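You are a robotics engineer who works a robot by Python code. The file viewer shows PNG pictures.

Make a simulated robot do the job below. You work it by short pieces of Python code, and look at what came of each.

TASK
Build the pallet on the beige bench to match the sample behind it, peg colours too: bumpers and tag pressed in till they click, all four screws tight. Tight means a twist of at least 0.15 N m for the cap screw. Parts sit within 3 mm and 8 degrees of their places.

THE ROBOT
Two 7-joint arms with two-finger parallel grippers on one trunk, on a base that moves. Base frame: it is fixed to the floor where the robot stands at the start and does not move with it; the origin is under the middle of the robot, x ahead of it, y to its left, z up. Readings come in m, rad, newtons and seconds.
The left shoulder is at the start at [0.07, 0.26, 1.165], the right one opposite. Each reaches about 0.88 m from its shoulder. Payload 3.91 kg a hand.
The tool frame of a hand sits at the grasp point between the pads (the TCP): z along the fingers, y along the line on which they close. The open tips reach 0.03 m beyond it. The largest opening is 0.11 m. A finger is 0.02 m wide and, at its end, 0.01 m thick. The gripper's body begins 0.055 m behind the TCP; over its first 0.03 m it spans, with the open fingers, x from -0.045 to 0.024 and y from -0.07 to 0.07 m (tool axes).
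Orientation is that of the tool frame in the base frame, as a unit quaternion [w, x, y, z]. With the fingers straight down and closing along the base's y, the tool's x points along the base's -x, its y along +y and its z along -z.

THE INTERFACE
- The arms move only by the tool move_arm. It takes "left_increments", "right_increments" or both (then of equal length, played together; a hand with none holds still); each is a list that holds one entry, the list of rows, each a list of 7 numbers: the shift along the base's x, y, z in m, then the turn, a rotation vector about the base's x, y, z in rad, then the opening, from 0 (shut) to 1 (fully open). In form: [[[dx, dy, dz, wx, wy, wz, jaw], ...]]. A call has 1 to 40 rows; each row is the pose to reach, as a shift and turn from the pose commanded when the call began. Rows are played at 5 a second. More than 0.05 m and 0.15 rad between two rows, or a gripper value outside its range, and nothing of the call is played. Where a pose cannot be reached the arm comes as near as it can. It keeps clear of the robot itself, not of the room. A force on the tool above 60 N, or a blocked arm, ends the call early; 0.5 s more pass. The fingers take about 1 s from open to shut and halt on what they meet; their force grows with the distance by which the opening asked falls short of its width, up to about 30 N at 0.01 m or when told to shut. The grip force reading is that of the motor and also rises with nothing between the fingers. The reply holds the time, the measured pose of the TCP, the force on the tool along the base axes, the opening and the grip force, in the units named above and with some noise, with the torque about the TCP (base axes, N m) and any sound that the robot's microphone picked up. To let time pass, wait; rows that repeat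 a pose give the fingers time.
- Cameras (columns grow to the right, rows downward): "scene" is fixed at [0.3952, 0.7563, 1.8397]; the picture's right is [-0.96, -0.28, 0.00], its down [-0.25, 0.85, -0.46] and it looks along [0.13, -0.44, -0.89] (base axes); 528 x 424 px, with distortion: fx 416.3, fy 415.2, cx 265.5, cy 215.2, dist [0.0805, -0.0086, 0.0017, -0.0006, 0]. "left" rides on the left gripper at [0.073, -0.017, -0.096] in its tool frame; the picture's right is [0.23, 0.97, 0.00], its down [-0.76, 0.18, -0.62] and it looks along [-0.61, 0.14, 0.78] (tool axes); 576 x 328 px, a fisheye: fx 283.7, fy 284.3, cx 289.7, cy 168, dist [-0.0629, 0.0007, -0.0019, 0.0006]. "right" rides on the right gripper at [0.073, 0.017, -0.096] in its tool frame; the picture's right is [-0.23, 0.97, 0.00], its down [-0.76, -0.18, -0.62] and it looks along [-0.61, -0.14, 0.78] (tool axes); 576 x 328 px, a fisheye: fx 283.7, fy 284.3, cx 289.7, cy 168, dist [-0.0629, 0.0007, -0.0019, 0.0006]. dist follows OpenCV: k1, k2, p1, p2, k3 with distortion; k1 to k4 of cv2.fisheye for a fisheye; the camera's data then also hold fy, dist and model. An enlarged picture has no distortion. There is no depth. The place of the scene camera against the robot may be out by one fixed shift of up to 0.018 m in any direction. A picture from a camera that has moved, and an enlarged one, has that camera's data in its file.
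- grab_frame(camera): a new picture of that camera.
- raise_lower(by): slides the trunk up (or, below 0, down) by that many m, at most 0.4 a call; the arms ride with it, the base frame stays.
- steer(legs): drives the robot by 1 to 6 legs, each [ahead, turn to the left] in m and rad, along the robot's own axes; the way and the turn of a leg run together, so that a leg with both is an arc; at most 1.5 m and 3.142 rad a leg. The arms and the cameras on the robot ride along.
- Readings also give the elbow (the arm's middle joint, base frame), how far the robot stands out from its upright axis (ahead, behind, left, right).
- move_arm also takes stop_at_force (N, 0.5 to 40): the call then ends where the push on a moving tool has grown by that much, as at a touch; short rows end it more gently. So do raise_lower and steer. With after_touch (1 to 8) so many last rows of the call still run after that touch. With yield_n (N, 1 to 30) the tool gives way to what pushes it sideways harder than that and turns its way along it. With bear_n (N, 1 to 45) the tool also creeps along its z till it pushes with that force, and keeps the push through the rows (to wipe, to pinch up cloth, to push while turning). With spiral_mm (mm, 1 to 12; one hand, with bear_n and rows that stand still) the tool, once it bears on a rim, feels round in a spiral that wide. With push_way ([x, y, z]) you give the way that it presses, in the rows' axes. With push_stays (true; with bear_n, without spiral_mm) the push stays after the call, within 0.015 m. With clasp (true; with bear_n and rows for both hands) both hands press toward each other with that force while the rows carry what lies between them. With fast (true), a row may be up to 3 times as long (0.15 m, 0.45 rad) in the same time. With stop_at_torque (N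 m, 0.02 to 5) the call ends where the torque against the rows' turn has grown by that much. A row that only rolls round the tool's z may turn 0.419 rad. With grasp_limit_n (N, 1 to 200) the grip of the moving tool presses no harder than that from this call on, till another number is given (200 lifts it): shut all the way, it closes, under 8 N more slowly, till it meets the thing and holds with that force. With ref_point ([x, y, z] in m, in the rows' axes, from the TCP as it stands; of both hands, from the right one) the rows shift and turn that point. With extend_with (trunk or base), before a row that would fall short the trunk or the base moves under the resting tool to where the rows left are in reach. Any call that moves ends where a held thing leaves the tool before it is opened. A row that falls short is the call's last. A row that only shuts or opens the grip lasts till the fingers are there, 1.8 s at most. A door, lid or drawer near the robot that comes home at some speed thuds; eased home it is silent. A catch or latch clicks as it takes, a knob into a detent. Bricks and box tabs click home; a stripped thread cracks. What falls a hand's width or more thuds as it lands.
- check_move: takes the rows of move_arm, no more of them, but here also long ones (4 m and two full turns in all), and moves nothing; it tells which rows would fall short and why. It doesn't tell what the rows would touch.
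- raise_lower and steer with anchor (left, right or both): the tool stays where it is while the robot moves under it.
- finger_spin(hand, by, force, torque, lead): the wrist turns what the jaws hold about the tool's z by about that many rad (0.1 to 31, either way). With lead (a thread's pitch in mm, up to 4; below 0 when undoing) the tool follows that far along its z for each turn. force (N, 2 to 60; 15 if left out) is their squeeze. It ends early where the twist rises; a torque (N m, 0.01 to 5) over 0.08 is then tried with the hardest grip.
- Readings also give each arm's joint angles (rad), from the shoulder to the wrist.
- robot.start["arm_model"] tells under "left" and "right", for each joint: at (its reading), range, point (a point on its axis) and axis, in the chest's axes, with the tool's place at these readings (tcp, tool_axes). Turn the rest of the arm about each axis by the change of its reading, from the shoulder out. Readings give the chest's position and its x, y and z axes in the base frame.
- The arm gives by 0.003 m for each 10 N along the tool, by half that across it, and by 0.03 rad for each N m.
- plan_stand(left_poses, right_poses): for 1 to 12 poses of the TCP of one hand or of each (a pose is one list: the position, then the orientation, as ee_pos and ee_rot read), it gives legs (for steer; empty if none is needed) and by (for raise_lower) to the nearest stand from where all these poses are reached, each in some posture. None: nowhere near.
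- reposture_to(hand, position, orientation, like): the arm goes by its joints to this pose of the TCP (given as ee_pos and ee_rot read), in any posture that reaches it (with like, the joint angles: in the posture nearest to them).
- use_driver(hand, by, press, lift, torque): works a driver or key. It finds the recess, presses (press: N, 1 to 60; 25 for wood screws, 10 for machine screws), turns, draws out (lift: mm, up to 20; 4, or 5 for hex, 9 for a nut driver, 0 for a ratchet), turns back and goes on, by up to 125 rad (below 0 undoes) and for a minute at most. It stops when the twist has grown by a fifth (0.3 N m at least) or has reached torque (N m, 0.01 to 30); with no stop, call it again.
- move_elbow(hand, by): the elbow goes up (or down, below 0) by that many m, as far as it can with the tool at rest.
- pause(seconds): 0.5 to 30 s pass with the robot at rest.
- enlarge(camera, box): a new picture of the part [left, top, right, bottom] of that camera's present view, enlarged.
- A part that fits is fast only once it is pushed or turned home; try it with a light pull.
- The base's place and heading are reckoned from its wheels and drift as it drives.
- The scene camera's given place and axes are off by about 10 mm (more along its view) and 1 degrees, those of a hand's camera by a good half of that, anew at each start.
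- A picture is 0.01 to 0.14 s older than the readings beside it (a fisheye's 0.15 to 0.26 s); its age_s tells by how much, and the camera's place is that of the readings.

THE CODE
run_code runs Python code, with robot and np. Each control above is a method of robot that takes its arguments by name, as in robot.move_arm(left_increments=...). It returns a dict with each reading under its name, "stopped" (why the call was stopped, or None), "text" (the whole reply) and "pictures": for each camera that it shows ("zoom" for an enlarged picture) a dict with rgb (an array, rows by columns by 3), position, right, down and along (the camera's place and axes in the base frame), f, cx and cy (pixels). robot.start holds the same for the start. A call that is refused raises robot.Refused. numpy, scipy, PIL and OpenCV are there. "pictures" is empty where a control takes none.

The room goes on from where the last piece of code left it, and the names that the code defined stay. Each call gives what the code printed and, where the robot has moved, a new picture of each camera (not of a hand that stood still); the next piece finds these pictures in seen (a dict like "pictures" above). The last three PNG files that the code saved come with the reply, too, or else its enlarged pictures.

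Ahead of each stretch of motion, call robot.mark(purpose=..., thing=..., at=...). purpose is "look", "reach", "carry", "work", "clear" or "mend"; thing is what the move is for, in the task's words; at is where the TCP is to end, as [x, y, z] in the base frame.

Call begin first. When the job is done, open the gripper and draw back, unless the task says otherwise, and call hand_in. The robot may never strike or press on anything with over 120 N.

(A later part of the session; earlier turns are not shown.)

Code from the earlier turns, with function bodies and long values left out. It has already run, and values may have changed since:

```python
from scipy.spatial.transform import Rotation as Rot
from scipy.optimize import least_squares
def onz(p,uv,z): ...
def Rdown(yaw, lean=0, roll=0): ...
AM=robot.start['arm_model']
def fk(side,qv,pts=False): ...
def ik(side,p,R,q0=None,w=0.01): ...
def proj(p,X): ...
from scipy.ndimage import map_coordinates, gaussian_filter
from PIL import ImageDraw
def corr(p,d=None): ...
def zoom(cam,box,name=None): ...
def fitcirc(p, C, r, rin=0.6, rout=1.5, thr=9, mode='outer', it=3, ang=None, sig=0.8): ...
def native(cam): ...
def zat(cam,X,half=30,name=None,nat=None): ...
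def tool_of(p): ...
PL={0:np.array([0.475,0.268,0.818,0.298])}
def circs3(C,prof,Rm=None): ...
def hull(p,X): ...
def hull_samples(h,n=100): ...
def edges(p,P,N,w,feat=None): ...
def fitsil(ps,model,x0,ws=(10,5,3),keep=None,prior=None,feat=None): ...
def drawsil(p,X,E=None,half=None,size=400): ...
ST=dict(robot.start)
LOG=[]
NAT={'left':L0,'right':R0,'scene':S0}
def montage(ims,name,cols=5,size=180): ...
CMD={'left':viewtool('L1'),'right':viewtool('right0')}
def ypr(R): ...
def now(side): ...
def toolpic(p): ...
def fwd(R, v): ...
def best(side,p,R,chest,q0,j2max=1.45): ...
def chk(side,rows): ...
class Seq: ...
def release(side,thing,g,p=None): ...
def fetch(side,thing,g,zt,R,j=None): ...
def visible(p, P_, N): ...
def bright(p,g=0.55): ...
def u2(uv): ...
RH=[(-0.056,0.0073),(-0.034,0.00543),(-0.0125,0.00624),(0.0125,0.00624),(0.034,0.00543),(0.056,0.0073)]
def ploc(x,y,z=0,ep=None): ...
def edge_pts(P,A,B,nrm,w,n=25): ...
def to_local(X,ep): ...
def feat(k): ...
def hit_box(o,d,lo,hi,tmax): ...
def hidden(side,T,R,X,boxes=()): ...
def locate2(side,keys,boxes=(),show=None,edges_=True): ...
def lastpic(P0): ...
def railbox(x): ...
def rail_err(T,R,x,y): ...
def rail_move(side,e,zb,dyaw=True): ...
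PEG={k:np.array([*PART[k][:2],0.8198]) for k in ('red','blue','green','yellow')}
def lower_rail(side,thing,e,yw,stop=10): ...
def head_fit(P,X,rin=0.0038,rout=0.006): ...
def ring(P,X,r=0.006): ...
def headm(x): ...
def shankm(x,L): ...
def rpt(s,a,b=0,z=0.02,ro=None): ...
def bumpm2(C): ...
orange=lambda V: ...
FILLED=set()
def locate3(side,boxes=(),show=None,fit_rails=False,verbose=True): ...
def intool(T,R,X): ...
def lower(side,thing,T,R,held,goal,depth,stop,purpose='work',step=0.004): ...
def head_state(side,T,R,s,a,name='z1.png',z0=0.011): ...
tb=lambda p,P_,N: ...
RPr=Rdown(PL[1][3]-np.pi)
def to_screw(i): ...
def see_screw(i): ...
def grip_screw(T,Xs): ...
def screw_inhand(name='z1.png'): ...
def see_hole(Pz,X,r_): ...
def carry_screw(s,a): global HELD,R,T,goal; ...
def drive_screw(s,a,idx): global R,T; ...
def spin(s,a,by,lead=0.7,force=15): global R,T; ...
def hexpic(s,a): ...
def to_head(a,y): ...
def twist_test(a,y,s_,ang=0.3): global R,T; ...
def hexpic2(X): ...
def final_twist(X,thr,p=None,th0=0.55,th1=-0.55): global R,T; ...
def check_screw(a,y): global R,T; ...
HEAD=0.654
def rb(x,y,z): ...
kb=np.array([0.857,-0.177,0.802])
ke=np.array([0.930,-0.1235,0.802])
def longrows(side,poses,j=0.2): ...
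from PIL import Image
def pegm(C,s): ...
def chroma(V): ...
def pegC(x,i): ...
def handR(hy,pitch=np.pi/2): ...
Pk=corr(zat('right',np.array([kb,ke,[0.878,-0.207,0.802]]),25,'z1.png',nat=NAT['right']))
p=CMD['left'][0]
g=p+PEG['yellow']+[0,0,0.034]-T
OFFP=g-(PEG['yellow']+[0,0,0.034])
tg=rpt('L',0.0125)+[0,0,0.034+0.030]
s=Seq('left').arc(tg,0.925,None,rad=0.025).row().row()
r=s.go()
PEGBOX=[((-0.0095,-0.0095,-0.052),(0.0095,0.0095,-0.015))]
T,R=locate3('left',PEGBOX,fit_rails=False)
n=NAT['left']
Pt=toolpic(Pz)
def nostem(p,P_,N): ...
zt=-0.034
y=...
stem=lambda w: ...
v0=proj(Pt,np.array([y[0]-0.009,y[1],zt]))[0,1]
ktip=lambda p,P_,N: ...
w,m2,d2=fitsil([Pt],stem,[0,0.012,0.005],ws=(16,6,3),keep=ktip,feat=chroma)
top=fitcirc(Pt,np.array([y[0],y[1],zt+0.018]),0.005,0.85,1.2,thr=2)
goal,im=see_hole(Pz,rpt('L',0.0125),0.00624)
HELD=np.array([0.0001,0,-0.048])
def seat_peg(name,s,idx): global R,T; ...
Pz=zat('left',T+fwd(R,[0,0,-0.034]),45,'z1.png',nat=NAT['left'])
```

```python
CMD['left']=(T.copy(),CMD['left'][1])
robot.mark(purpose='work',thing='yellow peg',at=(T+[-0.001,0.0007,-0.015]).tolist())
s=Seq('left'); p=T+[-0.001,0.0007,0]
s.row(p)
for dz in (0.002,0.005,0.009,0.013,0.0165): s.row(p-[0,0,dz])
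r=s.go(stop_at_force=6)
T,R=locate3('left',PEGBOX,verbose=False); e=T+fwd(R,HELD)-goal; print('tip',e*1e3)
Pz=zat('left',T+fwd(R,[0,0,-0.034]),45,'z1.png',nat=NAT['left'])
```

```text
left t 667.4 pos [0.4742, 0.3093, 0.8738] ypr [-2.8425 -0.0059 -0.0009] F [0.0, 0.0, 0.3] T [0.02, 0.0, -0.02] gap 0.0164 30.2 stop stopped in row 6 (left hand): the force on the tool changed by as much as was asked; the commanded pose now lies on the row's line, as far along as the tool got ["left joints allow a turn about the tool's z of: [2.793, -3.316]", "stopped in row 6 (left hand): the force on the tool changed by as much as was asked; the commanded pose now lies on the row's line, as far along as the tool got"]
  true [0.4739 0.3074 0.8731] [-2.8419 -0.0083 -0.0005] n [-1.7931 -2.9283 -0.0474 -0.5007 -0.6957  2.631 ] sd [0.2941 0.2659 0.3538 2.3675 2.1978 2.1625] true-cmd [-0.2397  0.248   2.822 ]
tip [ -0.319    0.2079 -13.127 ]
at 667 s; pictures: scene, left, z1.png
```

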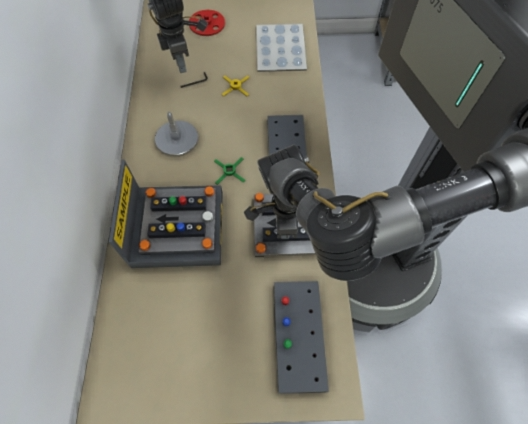

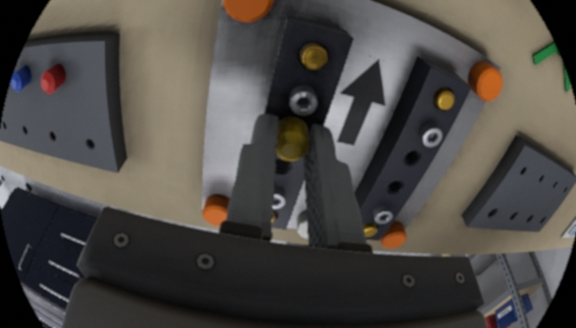

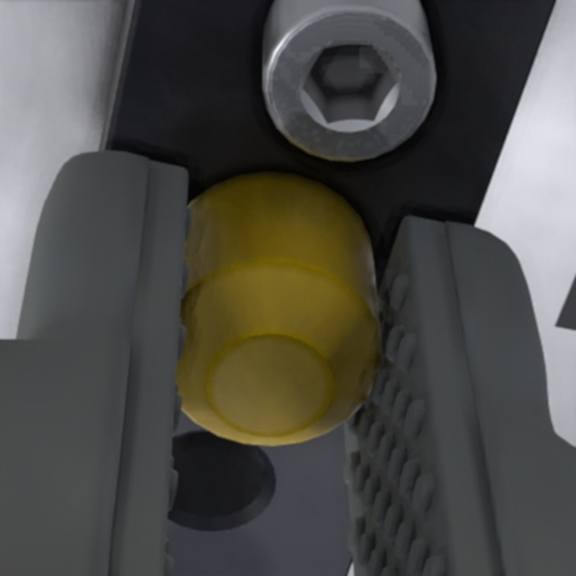

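```python
FILLED.add(('L',3)); CMD['left']=(np.array([0.4747,0.3095,0.8712]),CMD['left'][1]); TC=np.array([-0.0007,-0.0022,0.0019])
release('left','yellow peg',0.032)
def peg_inhand():
    n=NAT['left']; T_,R_=tool_of(n); Pz=zat('left',T_+fwd(Rot.from_matrix(R_),[0,0,-0.040]),45,nat=n); Pt=toolpic(Pz); zt=-0.0345
    mod=lambda y:pegm([y[0],y[1],zt],[0.0089,0.0138,0.005,0.018])
    y,m,data=fitsil([Pt],mod,[0,0],ws=(20,8,3),keep=nostem,feat=chroma)
    stem=lambda w:circs3([y[0],w[0],zt],[(0.00497,0),(0.00497,-w[1])]); v0=proj(Pt,np.array([y[0]-0.009,y[1],zt]))[0,1]
    w,m2,d2=fitsil([Pt],stem,[0,0.0134],ws=(12,6,3),keep=lambda p,P_,N:(P_[:,1]<v0+2),feat=chroma)
    print('head',y*1e3,round(m,2),'stem y, length',w*1e3,round(m2,2))
    montage([drawsil(Pt,mod(y),size=400,half=190),drawsil(Pt,stem(w),size=400,half=130)],'z1.png',2,400)
    return np.array([y[0],(y[1]+w[0])/2,-0.048])
def get_peg(name,s_,a):
    global T,R,HELD,goal
    g=PEG[name]+[0,0,0.034]+OFFP
    r=fetch('left',name+' peg',g,0.915,None); assert 0.015<r['left_finger_gap']<0.020
    goal=rpt(s_,a); tg=goal+[0,0,0.048+0.005]-TC
    robot.mark(purpose='carry',thing=name+' peg',at=tg.tolist())
    r=Seq('left').arc(tg,0.925,None,rad=0.02).row().row().go()
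    T,R=locate3('left',PEGBOX,fit_rails=False); HELD=peg_inhand(); print('tip',(T+fwd(R,HELD)-goal)*1e3)
print(np.array(Seq('left').arc(PEG['green']+[0,0,0.034]+OFFP,0.915,None).rows)[:,:3])
get_peg('green','R',0.0125)
```

```text
left t 668.0 pos [0.4744, 0.3092, 0.8737] ypr [-2.8425 -0.0059 -0.0009] F [0.7, -0.7, 0.3] T [0.01, 0.03, 0.0] gap 0.0315 0.0 stop None ["left joints allow a turn about the tool's z of: [2.793, -3.316]"]
[[ 0.      0.      0.0053]
 [-0.      0.      0.0201]
 [-0.0025  0.0089  0.0399]
 [-0.0104  0.0362  0.0438]
 [-0.0197  0.0687  0.0438]
 [-0.0299  0.1043  0.0438]
 [-0.0406  0.1415  0.0438]
 [-0.0513  0.1786  0.0438]
 [-0.0615  0.2142  0.0438]
 [-0.0708  0.2468  0.0433]
 [-0.0758  0.2643  0.0238]
 [-0.0759  0.2646  0.0011]
 [-0.0759  0.2646 -0.0138]
 [-0.0759  0.2646 -0.0191]]
left t 671.9 pos [0.3986, 0.5723, 0.8537] ypr [-2.8363 -0.0082  0.0008] F [0.3, 0.7, 0.0] T [0.03, -0.01, 0.0] gap 0.0166 30.3 stop None ["left joints allow a turn about the tool's z of: [2.094, -4.189]"]
left t 675.8 pos [0.497, 0.2356, 0.8911] ypr [-2.8363 -0.0082  0.0008] F [-0.4, -0.2, -0.2] T [0.0, 0.0, 0.05] gap 0.0166 30.2 stop None ["left joints allow a turn about the tool's z of: [2.967, -3.316]"]
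left holes [('L', -0.0125, 1.7)] edges [('L', 1, 0.1), ('L', 1, 0.1), ('L', 1, 0.2), ('R', -1, -0.0), ('R', -1, -0.1)] bumpers [('bFR', 0.03, 0.1), ('bNL', -0.02, 0.1)]
  rails [ 0.1203  0.8195 -1.424   0.1499  0.1017  0.8173] sd [0.1177 0.1374 1.8349 0.15   0.1132 1.5111]
  true [0.4966 0.2352 0.8913] [-2.8373 -0.0067 -0.0007] n [-0.3815 -2.2919 -1.3919  1.4364 -0.0742  2.2182] sd [0.1517 0.2427 0.2275 2.8182 1.7151 0.8722] true-cmd [-0.6114 -0.8243  2.0372]
head [-0.5198 -0.6681] 0.6 stem y, length [-0.1154 12.0794] 0.51
tip [0.148  1.8421 5.135 ]
at 676 s; pictures: scene, left, z1.png
```

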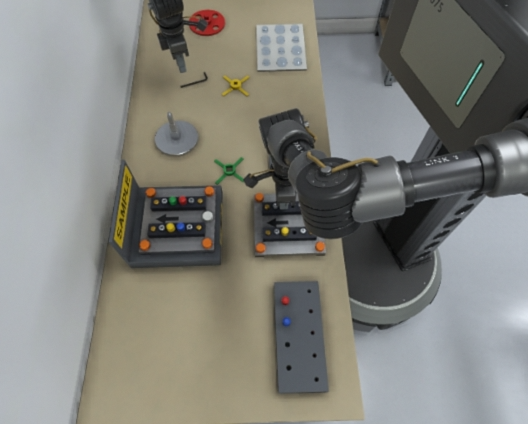

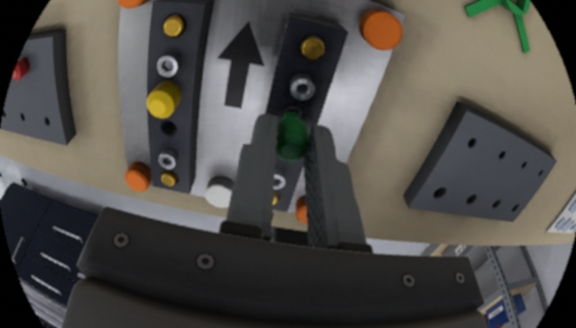

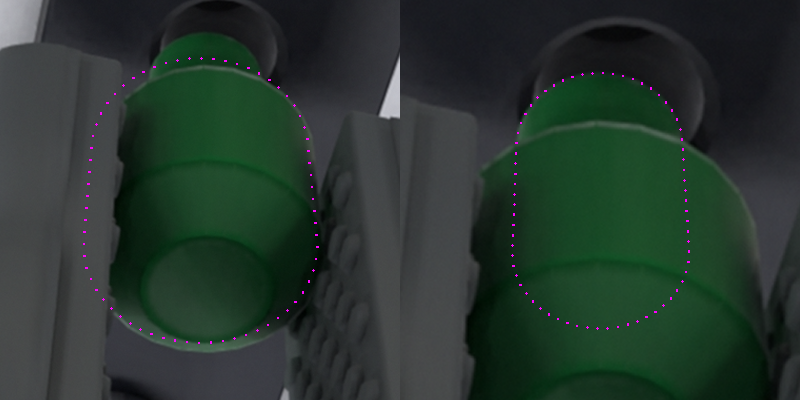

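```python
def peg_inhand():
    n=NAT['left']; T_,R_=tool_of(n); Pz=zat('left',T_+fwd(Rot.from_matrix(R_),[0,0,-0.040]),45,nat=n); Pt=toolpic(Pz); zt=-0.034
    stem=lambda w:circs3([w[0],w[1],zt],[(0.00497,0),(0.00497,-0.01341)]); v0=proj(Pt,np.array([-0.009,0,zt]))[0,1]
    w,m2,d2=fitsil([Pt],stem,[0,0],ws=(12,6,3),keep=lambda p,P_,N:(P_[:,1]<v0),feat=chroma)
    print('stem',w*1e3,round(m2,2),len(d2[0][1]))
    Image.fromarray(drawsil(bright(Pt,0.7),stem(w),size=400,half=130)).save('z1.png')
    return np.array([w[0],w[1],-0.048])
HELD=peg_inhand(); e=T+fwd(R,HELD)-goal; print(e*1e3)
def seat_peg(name):
    global T,R
    p0=CMD['left'][0]; p=p0+goal-(T+fwd(R,HELD)); end=p-[0,0,0.0155]
    robot.mark(purpose='work',thing=name+' peg',at=end.tolist())
    s=Seq('left').row([p[0],p[1],p0[2]-0.001])
    for z in np.linspace(p0[2]-0.001,end[2],7)[1:]: s.row([p[0],p[1],z])
    r=s.go(stop_at_force=6)
    T,R=locate3('left',PEGBOX,verbose=False); e=T+fwd(R,HELD)-goal; print('tip',e*1e3)
    CMD['left']=(np.array([p[0],p[1],T[2]-TC[2]]),CMD['left'][1])
    zat('left',T+fwd(R,[0,0,-0.034]),45,'z2.png',nat=NAT['left'])
    return e[2]<-0.0122
assert np.abs(HELD[:2]).max()<0.001
ok=seat_peg('green'); print(ok)
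```

```text
stem [-0.1118 -0.0607] 0.43 25
[-0.1421  1.404   5.1375]
left t 678.0 pos [0.4975, 0.2332, 0.8726] ypr [-2.8363 -0.0082  0.0008] F [0.4, 0.1, 0.0] T [0.0, -0.02, -0.02] gap 0.0165 29.2 stop stopped in row 7 (left hand): the force on the tool changed by as much as was asked; the commanded pose now lies on the row's line, as far along as the tool got ["left joints allow a turn about the tool's z of: [2.967, -3.316]", "stopped in row 7 (left hand): the force on the tool changed by as much as was asked; the commanded pose now lies on the row's line, as far along as the tool got"]
  true [0.4969 0.2337 0.873 ] [-2.838  -0.0073 -0.0023] n [ 0.4681 -1.9495 -2.0853  1.3958 -1.0252  2.1596] sd [0.1216 0.1908 0.2051 2.7334 1.6872 0.8603] true-cmd [-0.5156 -0.9048  4.3569]
tip [  0.0473  -0.0167 -13.18  ]
True
at 678 s; pictures: scene, left, z1.png, z2.png
```

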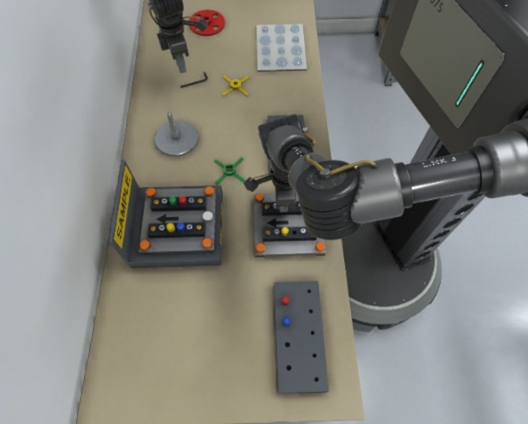

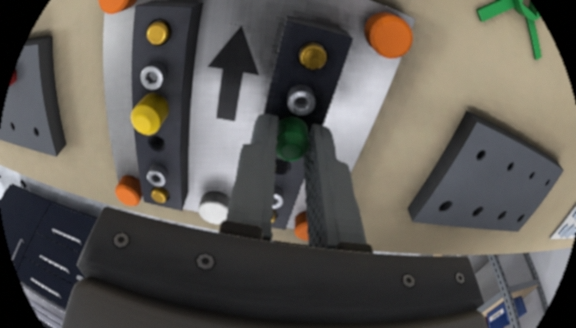

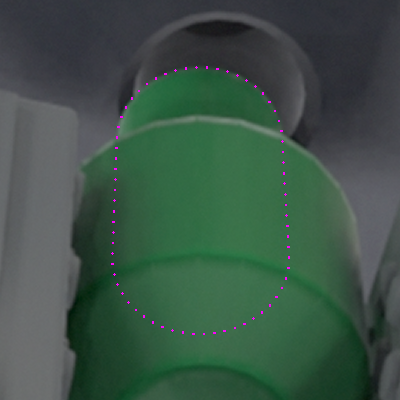

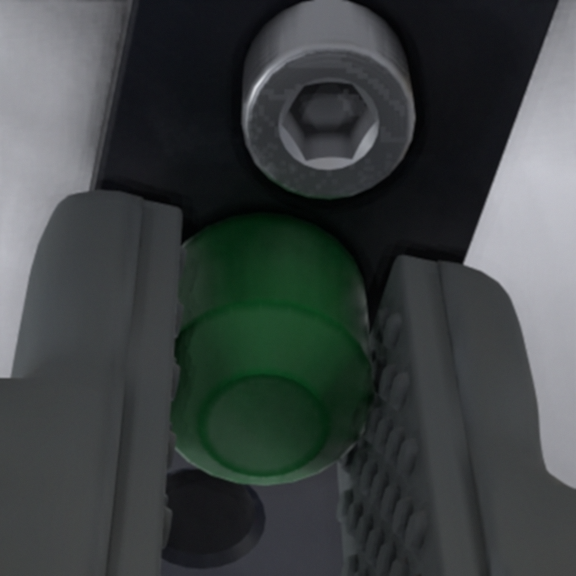

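```python
FILLED.add(('R',3)); TC=np.array([-0.0007,-0.0016,0.0019])
release('left','green peg',0.032)
get_peg('blue','L',-0.0125)
```

```text
left t 678.5 pos [0.497, 0.2332, 0.8724] ypr [-2.8363 -0.0082  0.0008] F [-0.4, 0.2, 0.5] T [0.01, 0.0, 0.02] gap 0.0314 0.0 stop None ["left joints allow a turn about the tool's z of: [2.967, -3.316]"]
left t 682.4 pos [0.4129, 0.5265, 0.8537] ypr [-2.8386 -0.0082  0.0008] F [0.3, 0.8, -0.9] T [-0.01, 0.02, 0.04] gap 0.0166 29.8 stop None ["left joints allow a turn about the tool's z of: [2.269, -4.014]"]
left t 685.5 pos [0.4495, 0.2993, 0.892] ypr [-2.8363 -0.0082  0.0008] F [0.5, -0.7, -0.8] T [0.0, 0.0, -0.03] gap 0.0166 30.1 stop None ["left joints allow a turn about the tool's z of: [2.967, -3.316]"]
left holes [('R', -0.0125, 1.5)] edges [('L', -1, -0.3), ('L', -1, 0.0), ('R', -1, -0.2), ('R', -1, -0.4), ('R', -1, -0.2)] bumpers [('bFR', 0.05, 0.09), ('bNR', -0.0, 0.09)]
  rails [ 0.1     0.8614 -0.163   0.1943  0.002   1.0685] sd [0.15   0.1584 1.8126 0.1346 0.1107 1.727 ]
  true [0.4503 0.2996 0.8911] [-2.8375 -0.0086 -0.0014] n [ 0.9316 -1.4174 -0.7988  0.9651 -0.1439  2.6914] sd [0.3001 0.2178 0.3415 2.3646 1.8692 1.7029] true-cmd [-0.2609 -1.5727  1.7447]
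stem [-1.0259 -0.145 ] 0.58 25
tip [0.9591 0.4132 4.8379]
at 686 s; pictures: scene, left, z1.png
```

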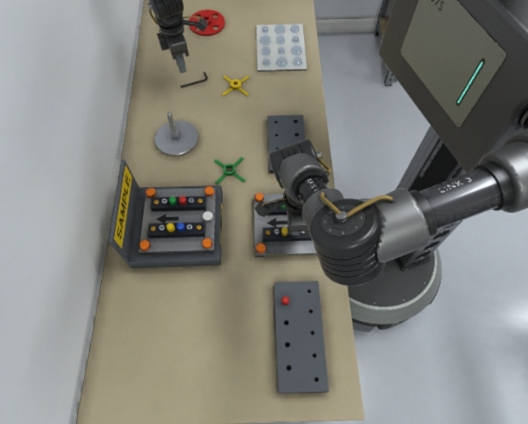

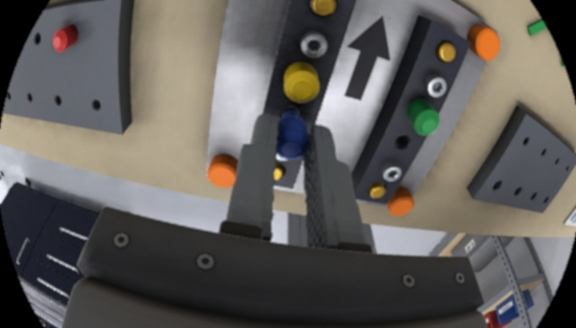

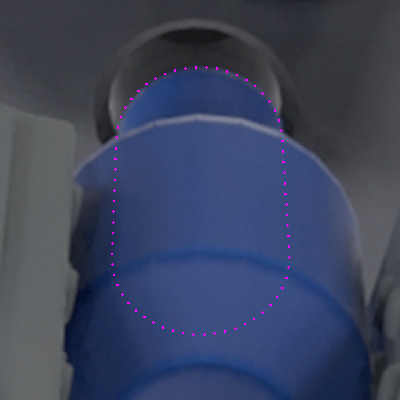

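```python
ok=seat_peg('blue'); print(ok)
```

```text
left t 687.6 pos [0.4492, 0.3003, 0.8727] ypr [-2.8386 -0.0079 -0.0012] F [0.3, 1.0, 0.6] T [-0.03, -0.02, 0.01] gap 0.0166 29.8 stop stopped in row 7 (left hand): the force on the tool changed by as much as was asked; the commanded pose now lies on the row's line, as far along as the tool got ["left joints allow a turn about the tool's z of: [2.967, -3.316]", "stopped in row 7 (left hand): the force on the tool changed by as much as was asked; the commanded pose now lies on the row's line, as far along as the tool got"]
  true [0.4495 0.2994 0.8734] [-2.8387 -0.009  -0.0025] n [ 0.29   -0.7929 -2.1769  1.1685 -0.5806  0.1794] sd [0.2804 0.1928 0.3277 2.3847 1.8215 1.7475] true-cmd [-0.0981 -1.3562  4.4503]
tip [  0.1311   0.2589 -12.7943]
True
at 688 s; pictures: scene, left, z2.png
```

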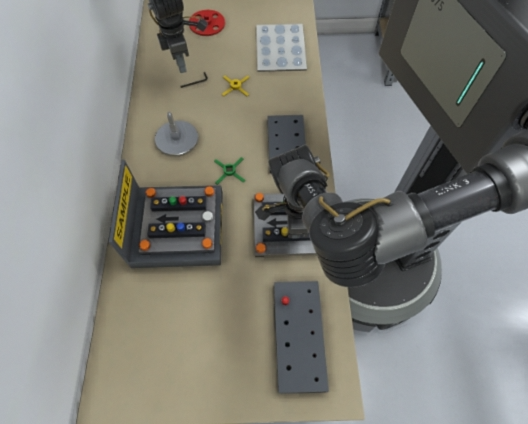

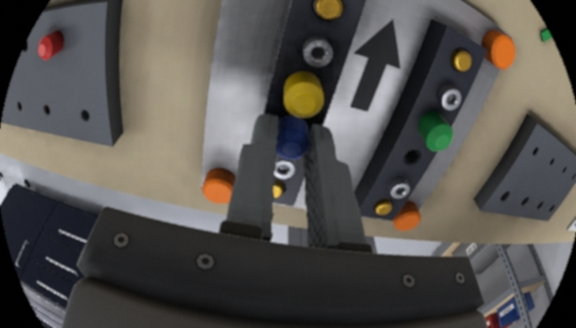

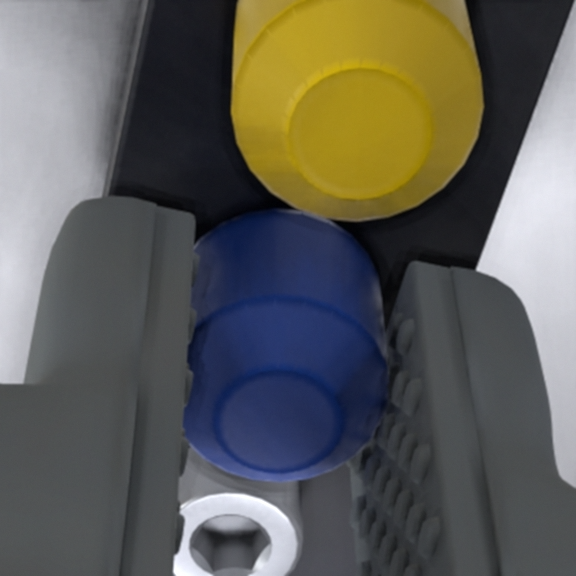

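```python
FILLED.add(('L',2)); TC=np.array([-0.0005,-0.0009,0.0019]); OFFP=OFFP+[0.0005,0,0]
release('left','blue peg',0.032)
get_peg('red','R',-0.0125)
```

```text
left t 688.5 pos [0.4479, 0.3001, 0.8734] ypr [-2.8386 -0.0079 -0.0012] F [-0.4, -0.4, -0.4] T [0.03, 0.01, -0.02] gap 0.0314 0.1 stop None ["left joints allow a turn about the tool's z of: [2.967, -3.316]"]
left t 691.5 pos [0.4267, 0.4767, 0.8538] ypr [-2.8386 -0.0082  0.0008] F [1.2, 0.8, 1.4] T [-0.01, -0.04, 0.02] gap 0.0165 30.4 stop None ["left joints allow a turn about the tool's z of: [2.443, -3.84]"]
left t 694.8 pos [0.4731, 0.2262, 0.8929] ypr [-2.8386 -0.0099 -0.0015] F [-0.3, 0.2, -1.0] T [0.01, 0.0, 0.0] gap 0.0165 30.7 stop None ["left joints allow a turn about the tool's z of: [3.142, -3.142]"]
left holes [] edges [('L', 1, -0.1), ('L', 1, -0.0), ('L', 1, 0.1), ('R', -1, 0.0), ('R', -1, -0.0)] bumpers [('bNL', -0.0, 0.1)]
  rails [ 0.1     0.7366 -0.5863  0.15   -0.0076  0.5307] sd [0.15   0.1308 1.8435 0.15   0.1479 1.8693]
  true [0.4728 0.2266 0.8919] [-2.8381 -0.0106 -0.0024] n [-0.668  -1.4718 -0.6848  0.2765  0.0037  2.105 ] sd [0.6246 0.2168 0.36   2.4645 2.2457 2.2526] true-cmd [-0.3439 -0.6866  2.5529]
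stem [-0.0326 -0.2147] 0.82 21
tip [-0.3982  0.3861  5.6559]
at 695 s; pictures: scene, left, z1.png
```

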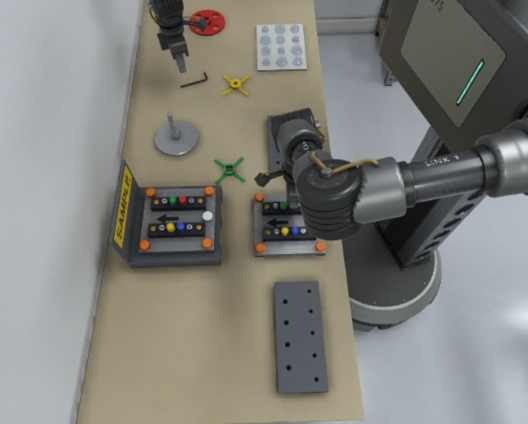

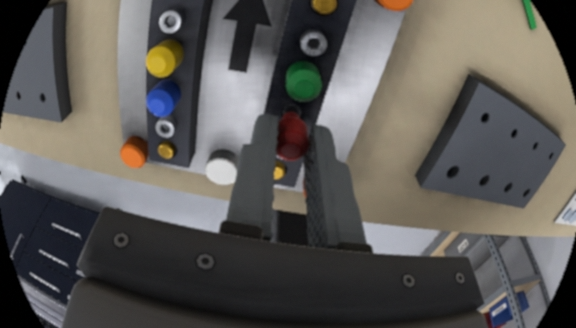

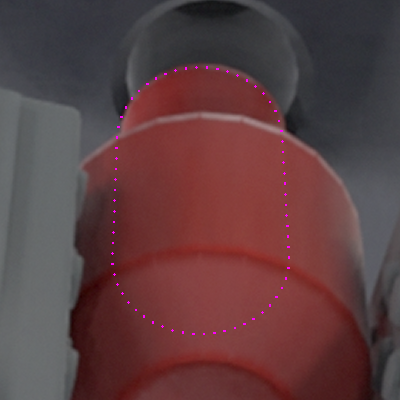

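```python
Pz=zat('left',goal,22,nat=NAT['left']); Pw=bright(lastpic(Pz),0.5)
a0=PL[1][3]; f=fitcirc(Pw,goal,0.00624,0.8,1.25,thr=2,sig=1.5,ang=a0+np.linspace(-1.5,1.5,60),it=1); f=fitcirc(Pw,f['C'],f['r'],0.88,1.12,thr=2,sig=1.5,ang=a0+np.linspace(-1.5,1.5,60),it=2)
s_=least_squares(lambda x:np.linalg.norm(f['pts']-x,axis=1)-0.00624,f['C'][:2],loss='cauchy',f_scale=0.00005,x_scale=1e-3)
print((f['C']-goal)*1e3,f['r']*1e3,f['mad']*1e3,(s_.x-goal[:2])*1e3)
Image.fromarray(drawsil(Pw,circs3(np.r_[s_.x,goal[2]],[(0.00624,0)]),size=500,half=200)).save('z1.png')
```

```text
[ 0.4647 -0.0402  0.    ] 6.259013489836971 0.017443229932636965 [ 0.488  -0.0334]
at 695 s; pictures: z1.png
```

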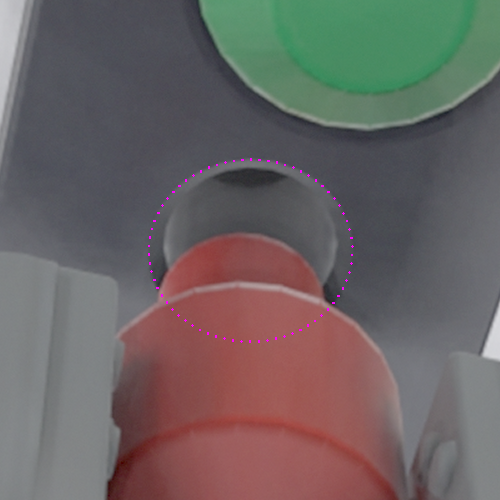

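```python
goal=np.r_[s_.x,goal[2]]; ok=seat_peg('red'); print(ok)
```

```text
left t 696.9 pos [0.4751, 0.2259, 0.873] ypr [-2.8386 -0.0099 -0.0015] F [0.0, -0.1, -0.4] T [0.02, 0.04, -0.01] gap 0.0165 30.0 stop stopped in row 7 (left hand): the force on the tool changed by as much as was asked; the commanded pose now lies on the row's line, as far along as the tool got ["left joints allow a turn about the tool's z of: [3.142, -3.142]", "stopped in row 7 (left hand): the force on the tool changed by as much as was asked; the commanded pose now lies on the row's line, as far along as the tool got"]
  true [0.4741 0.2263 0.8738] [-2.8381 -0.0109 -0.002 ] n [ 0.1588 -1.9783 -0.3858  0.3576 -0.4348  1.7613] sd [0.6353 0.1876 0.3346 2.4729 2.219  2.2952] true-cmd [ 0.053  -0.5497  5.6682]
tip [  0.3896   0.1135 -12.3847]
True
at 697 s; pictures: scene, left, z2.png
```

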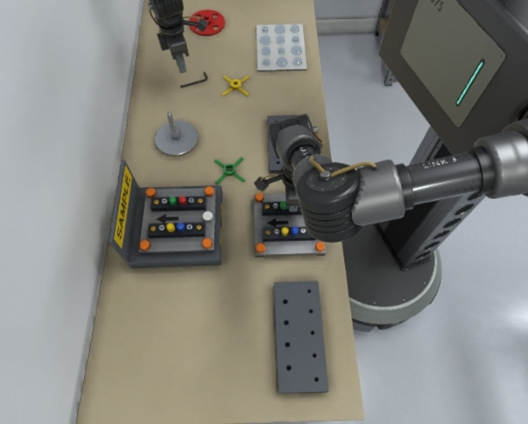

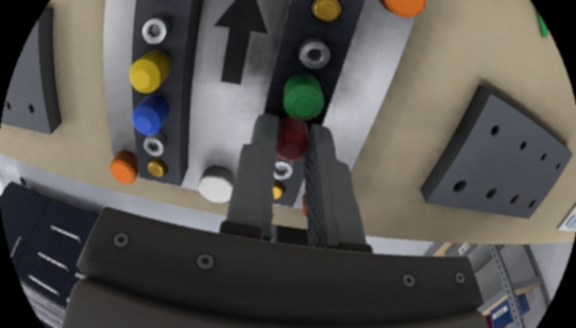

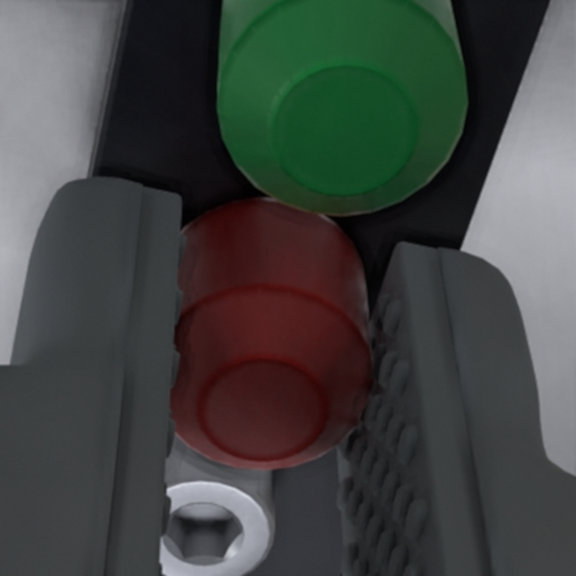

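```python
FILLED.add(('R',2))
Tr,Rr_=now('right'); nr=NAT['right']
Pk=corr(zat('right',np.array([kb,ke,[0.878,-0.207,0.802]]),25,nat=nr))
HEXA=np.arange(6)*np.pi/3
def prism(A,B,n):   # hex bar from A to B, flats square to n
    d=(B-A)/np.linalg.norm(B-A); m=np.cross(n,d); ring=0.003464*(np.outer(np.cos(HEXA),m)+np.outer(np.sin(HEXA),n)); return np.vstack([A+ring,B+ring])
def keyparts(C,Rk,L1,L2):
    # Rk columns: x from the corner to the long end, y=-(short leg), z the face with the 6
    u,v,n=Rk.T; return prism(C+0.012*u,C+L1*u,n),prism(C-0.012*v,C-L2*v,n)
def keyfit(p,x0,make,ws=(25,10,4),feat=None,keep=None,prior=None):
    x=np.array(x0,float)
    for w in ws:
        C,Rk,L1,L2=make(x); data=[]
        for i,X in enumerate(keyparts(C,Rk,L1,L2)):
            P_,N=hull_samples(hull(p,X),120); E,ok=edges(p,P_,N,w,feat)
            d=proj(p,X[6:]).mean(0)-proj(p,X[:6]).mean(0); d/=np.linalg.norm(d)
            ok&=~((N@d<-0.3))
            if keep is not None: ok&=keep(p,P_,N)
            data.append((E[ok],N[ok]))
        def f(x):
            r=[(proj(p,X)@N.T).max(0)-(E*N).sum(1) for X,(E,N) in zip(keyparts(*make(x)),data)]
            return np.concatenate(r+([prior(x)] if prior else []))
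        s=least_squares(f,x,x_scale=1e-3,diff_step=1e-5,loss='cauchy',f_scale=0.7); x=s.x
    return x,float(np.median(np.abs(s.fun)))
def keydraw(p,parts,name,sc=2):
    im=Image.fromarray(p['rgb']).resize((p['rgb'].shape[1]*sc,p['rgb'].shape[0]*sc),Image.BICUBIC); d=ImageDraw.Draw(im)
    for X in parts:
        for u,v in (hull_samples(hull(p,X),90)[0]+0.5)*sc: d.ellipse([u-1,v-1,u+1,v+1],fill=(255,0,255))
    if name: im.save(name)
    return im
e1=onz(Pk,[455,500],0.802); c1=onz(Pk,[322,18],0.802); s1=onz(Pk,[140,70],0.802); print(e1,c1,s1)
mk=lambda x:(np.array([x[0],x[1],0.802]),Rot.from_euler('z',x[2]).as_matrix(),x[3],x[4])
xk,m=keyfit(Pk,[c1[0],c1[1],np.arctan2(*(e1-c1)[1::-1]),np.linalg.norm(e1-c1),np.linalg.norm(s1-c1)],mk,ws=(12,6,3)); print(xk,m)
keydraw(bright(Pk,0.7),keyparts(*mk(xk)),'z1.png')
```

```text
right now [ 0.9177 -0.1347  0.9064] [ 0.6279 -0.0021  0.0083] minus cmd [ 0.598  -1.7718  1.4125] [ 7.8997  3.217  -4.5143]
[ 0.9332 -0.1232  0.802 ] [ 0.8621 -0.1782  0.802 ] [ 0.8809 -0.2045  0.802 ]
[ 0.8612 -0.1808  0.6702  0.0921  0.0315] 0.8005316994471343
at 697 s; pictures: z1.png
```

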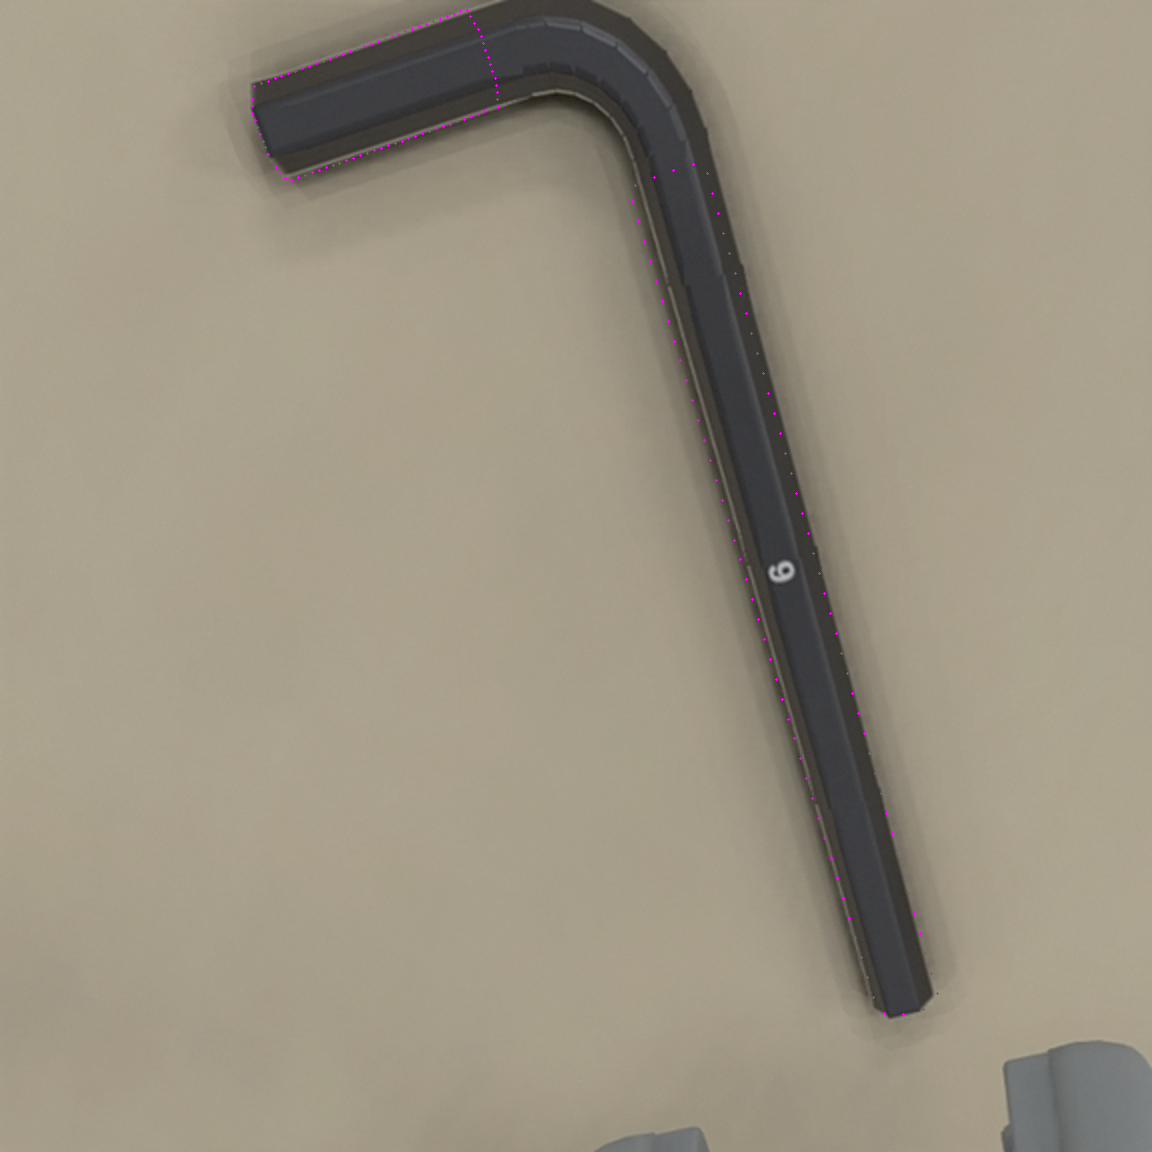

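```python
def avgpose(side,n=8):
    Ts=[];Rs=[]
    for _ in range(n):
        T_,R_=tool_of(native(side)); Ts.append(T_); Rs.append(R_)
    return np.mean(Ts,0),Rot.from_matrix(np.array(Rs)).mean()
def posed(p,T_,R_):
    t=toolpic(p); M=R_.as_matrix()@np.diag([-1,1,-1.]); n=dict(p); n.pop('sm',None)
    n.update(position=T_+M@t['position'],right=M@t['right'],down=M@t['down'],along=M@t['along']); return n
Tr,Rr_=avgpose('right'); print(Tr,ypr(Rr_),(Tr-CMD['right'][0])*1e3)
Pk2=posed(Pk,Tr,Rr_)
dark=lambda V:np.clip(V.mean(-1,keepdims=True),45,100)*3
xk,m=keyfit(Pk2,xk,mk,ws=(12,6,3),feat=dark); print(xk,m)
keydraw(bright(Pk2,0.7),keyparts(*mk(xk)),'z1.png',sc=1)
ky=xk[2]; KC=np.array([xk[0],xk[1],0.802]); ku=np.array([np.cos(ky),np.sin(ky),0]); gp=KC+0.060*ku; print(gp)
hy=ypr(CMD['left'][1])[0]+2*np.pi-HEAD-np.pi/2; Rh=handR(hy); KH=rb(0.47,-0.13,0.925); Th=KH-0.028*Rh.as_matrix()[:,2]; print(hy,KH,Th)
print(chk('right',longrows('right',[(np.r_[gp[:2],0.831],Rdown(ky)),(np.r_[gp[:2],0.90],Rdown(ky)),(Th,Rh)])))
print(chk('left',longrows('left',[(np.r_[CMD['left'][0][:2],1.0],RPr),(np.r_[KH[:2],1.04],RPr),(np.r_[KH[:2],0.985],RPr)])))
```

```text
[ 0.9177 -0.1347  0.9064] [ 0.6279 -0.0021  0.0083] [ 0.598  -1.7718  1.4125]
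[ 0.8614 -0.1813  0.6772  0.0925  0.031 ] 0.911586877430949
[ 0.9081 -0.1437  0.802 ]
1.2177919094135063 [0.6008 0.1995 0.925 ] [0.6091 0.1727 0.925 ]
right hand would fall short: row 3 (row 3: joint 5, 7 at its end (1 is at the shoulder); short by 0.072 m and 0.384 rad; another posture of the arm reaches the last pose; with extend_with the robot looks for a place from which the rows are in reach)
every row is in reach
at 697 s; pictures: scene, z1.png
```

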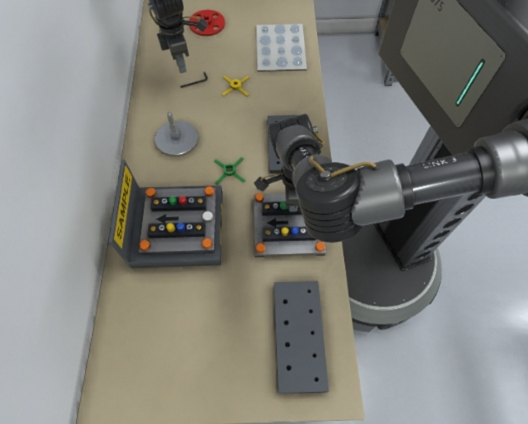

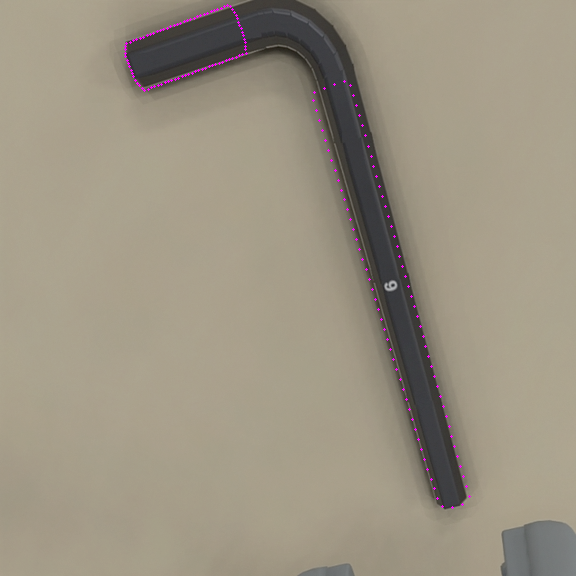

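```python
img=gaussian_filter(Pk2['rgb'].astype(float).mean(-1),0.8); pts=[]
for v in range(110,485,12):
    c=341+(v-85)*(452.5-341)/(499-85); xs=np.arange(c-34,c+34,0.25); pr=np.interp(xs,np.arange(576),img[v]); dk=np.where(pr<85)[0]
    pts.append((onz(Pk2,[xs[dk[0]],v],0.802),onz(Pk2,[xs[dk[-1]],v],0.802)))
pts=np.array(pts); mid=pts.mean(1); u_,s__,vt=np.linalg.svd(mid-mid.mean(0)); ku=vt[0]*np.sign(vt[0][0]); ky=np.arctan2(ku[1],ku[0])
kn=np.array([-ku[1],ku[0],0]); print(ky,'width',np.median(np.abs((pts[:,0]-pts[:,1])@kn))*1e3)
KC=mid.mean(0)+ku*((np.array([0.8612,-0.1808,0.802])-mid.mean(0))@ku); gp=KC+0.060*ku; print(KC,gp)
for hy in (1.0,1.22,1.45,1.7,2.0):
  for kp in [(0.47,-0.13,0.925),(0.47,-0.13,0.97),(0.52,-0.13,0.925),(0.42,-0.13,0.925),(0.47,-0.19,0.925)]:
    Rh=handR(hy); Th=rb(*kp)-0.028*Rh.as_matrix()[:,2]
    t=chk('right',longrows('right',[(np.r_[gp[:2],0.831],Rdown(ky)),(np.r_[gp[:2],0.93],Rdown(ky)),(Th,Rh)])); print(hy,kp,t[:125].replace('right hand would fall short: ',''))
```

```text
0.6551954598025327 width 9.745941740906037
[ 0.8608 -0.1803  0.802 ] [ 0.9084 -0.1437  0.802 ]
1.0 (0.47, -0.13, 0.925) row 3 (row 3: joint 5, 7 at its end (1 is at the shoulder); short by 0.095 m and 0.541 rad; anot
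1.0 (0.47, -0.13, 0.97) row 3 (row 3: joint 5, 7 at its end (1 is at the shoulder); short by 0.131 m and 0.716 rad; anot
1.0 (0.52, -0.13, 0.925) row 3 (row 3: joint 5, 7 at its end (1 is at the shoulder); short by 0.077 m and 0.436 rad; anot
1.0 (0.42, -0.13, 0.925) row 3 (row 3: joint 5, 7 at its end (1 is at the shoulder); short by 0.113 m and 0.611 rad; anot
1.0 (0.47, -0.19, 0.925) row 3 (row 3: joint 5, 7 at its end (1 is at the shoulder); short by 0.067 m and 0.436 rad; anot
1.22 (0.47, -0.13, 0.925) row 3 (row 3: joint 5, 7 at its end (1 is at the shoulder); short by 0.077 m and 0.419 rad; anot
1.22 (0.47, -0.13, 0.97) row 3 (row 3: joint 5, 7 at its end (1 is at the shoulder); short by 0.111 m and 0.576 rad; anot
1.22 (0.52, -0.13, 0.925) row 3 (row 3: joint 5, 7 at its end (1 is at the shoulder); short by 0.054 m and 0.279 rad; anot
1.22 (0.42, -0.13, 0.925) row 3 (row 3: joint 5, 7 at its end (1 is at the shoulder); short by 0.094 m and 0.489 rad; anot
1.22 (0.47, -0.19, 0.925) row 3 (row 3: joint 5, 7 at its end (1 is at the shoulder); short by 0.048 m and 0.279 rad; anot
1.45 (0.47, -0.13, 0.925) row 3 (row 3: joint 5, 7 at its end (1 is at the shoulder); short by 0.046 m and 0.227 rad; anot
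1.45 (0.47, -0.13, 0.97) row 3 (row 3: joint 5, 7 at its end (1 is at the shoulder); short by 0.083 m and 0.419 rad; anot
1.45 (0.52, -0.13, 0.925) row 3 (row 3: joint 5, 7 at its end (1 is at the shoulder); short by 0.013 m and 0.07 rad; anoth
1.45 (0.42, -0.13, 0.925) row 3 (row 3: joint 5, 7 at its end (1 is at the shoulder); short by 0.068 m and 0.332 rad; anot
1.45 (0.47, -0.19, 0.925) row 3 (row 3: joint 5, 7 at its end (1 is at the shoulder); short by 0.019 m and 0.105 rad; anot
1.7 (0.47, -0.13, 0.925) every row is in reach
1.7 (0.47, -0.13, 0.97) row 3 (row 3: joint 5, 7 at its end (1 is at the shoulder); short by 0.041 m and 0.175 rad; anot
1.7 (0.52, -0.13, 0.925) every row is in reach
1.7 (0.42, -0.13, 0.925) row 3 (row 3: joint 5, 7 at its end (1 is at the shoulder); short by 0.025 m and 0.122 rad; anot
1.7 (0.47, -0.19, 0.925) every row is in reach
2.0 (0.47, -0.13, 0.925) every row is in reach
2.0 (0.47, -0.13, 0.97) every row is in reach
2.0 (0.52, -0.13, 0.925) row 3 (row 3: joint 3 at its end (1 is at the shoulder); short by 0.242 m and 1.047 rad; another
2.0 (0.42, -0.13, 0.925) every row is in reach
2.0 (0.47, -0.19, 0.925) row 3 (row 3: joint 3 at its end (1 is at the shoulder); short by 0.191 m and 0.96 rad; another
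at 697 s; pictures: scene
```

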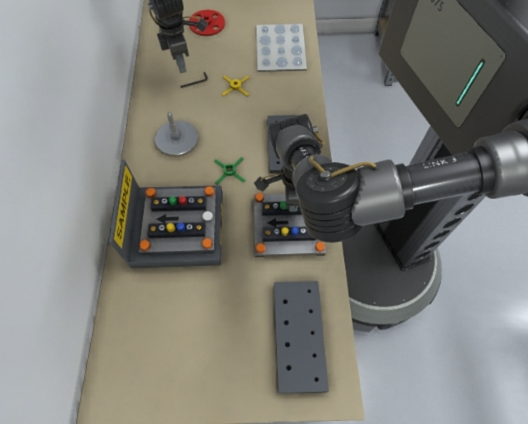

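```python
ky=0.66; ku=np.array([np.cos(ky),np.sin(ky),0])
CH=np.array(ST['chest position']); RC=Rot.from_euler('z',HEAD)
def trace(side,poses,q0,w=0.01):
    out=[]; q_=np.array(q0)
    for p,R_ in poses:
        q_,e=ik(side,RC.inv().apply(p-CH),(RC.inv()*R_).as_matrix(),q_,w); out.append(np.r_[q_,e,fk(side,q_,True)[2][3][2]+CH[2]])
    return np.array(out)
qr=[l for l in LOG if 'right_joint angles' in l][-1]['right_joint angles']; print(qr, RC.apply(fk('right',qr)[0])+CH)
for hy,kp in ((1.22,(0.47,-0.13,0.925)),(1.7,(0.49,-0.14,0.925))):
    Rh=handR(hy); Th=rb(*kp)-0.028*Rh.as_matrix()[:,2]; p0=np.r_[gp[:2],0.93]; w_=(Rh*Rdown(ky).inv()).as_rotvec()
    poses=[(p0+(Th-p0)*u,Rot.from_rotvec(w_*u)*Rdown(ky)) for u in np.linspace(0,1,25)]
    print(hy); print(np.round(trace('right',poses,qr)[::3],2))
    rng=np.random.default_rng(0); rg=np.array(AM['right']['range']); sols=[]
    for _ in range(25):
        x,e,mg,el=best('right',RC.inv().apply(Th-CH),RC.inv()*Rh,np.zeros(3),rng.uniform(rg[:,0],rg[:,1]))
        if e<0.002 and not any(np.abs(x-y).max()<0.3 for y in sols): sols.append(x); print('  ',np.round(x,2),round(mg,2),np.round(el+[0,0,CH[2]],2))
```

```text
[1.428, 0.958, -1.955, 1.04, -1.089, 0.18, 1.737] [ 0.9184 -0.1328  0.9048]
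1.22
[[ 1.49  1.03 -1.95  1.16 -1.14  0.13  1.73  0.    1.29]
 [ 1.45  0.96 -1.89  1.09 -1.24  0.33  1.9   0.    1.28]
 [ 1.39  0.92 -1.82  1.05 -1.3   0.52  2.07  0.    1.26]
 [ 1.29  0.9  -1.7   1.06 -1.31  0.66  2.27  0.    1.24]
 [ 1.14  0.92 -1.5   1.14 -1.24  0.75  2.53  0.    1.21]
 [ 0.91  0.93 -1.24  1.27 -1.1   0.77  2.85  0.    1.17]
 [ 0.51  0.78 -0.58  1.32 -1.27  0.58  2.97  0.    1.08]
 [ 0.29  0.5  -0.12  1.28 -1.44  0.41  2.97  0.02  1.01]
 [ 0.16  0.24  0.14  1.28 -1.44  0.31  2.97  0.03  0.96]]
   [ 0.19  0.69 -0.64  1.63 -0.5   0.52 -2.67] 0.86 [ 0.15 -0.49  1.02]
1.7
[[ 1.49  1.03 -1.95  1.16 -1.14  0.13  1.73  0.    1.29]
 [ 1.46  0.91 -1.93  1.04 -1.28  0.33  1.85  0.    1.28]
 [ 1.42  0.78 -1.93  0.88 -1.39  0.55  1.91  0.    1.26]
 [ 1.4   0.65 -2.06  0.74 -1.44  0.87  1.98  0.    1.25]
 [ 1.37  0.55 -2.2   0.68 -1.41  1.2   2.11  0.    1.23]
 [ 1.31  0.5  -2.18  0.66 -1.39  1.4   2.26  0.    1.21]
 [ 1.21  0.47 -2.    0.63 -1.44  1.46  2.39  0.    1.18]
 [ 1.03  0.51 -1.51  0.71 -1.44  1.24  2.65  0.    1.14]
 [ 0.78  0.49 -0.95  0.81 -1.44  0.97  2.91  0.    1.08]]
   [ 0.85  0.68 -1.47  1.18 -0.4   1.14 -2.58] 0.86 [ 0.31 -0.47  1.11]
   [ 0.77  0.52 -1.    0.88 -1.33  1.01  3.  ] 0.14 [ 0.32 -0.43  1.08]
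at 697 s; pictures: none, as the robot has not moved
```

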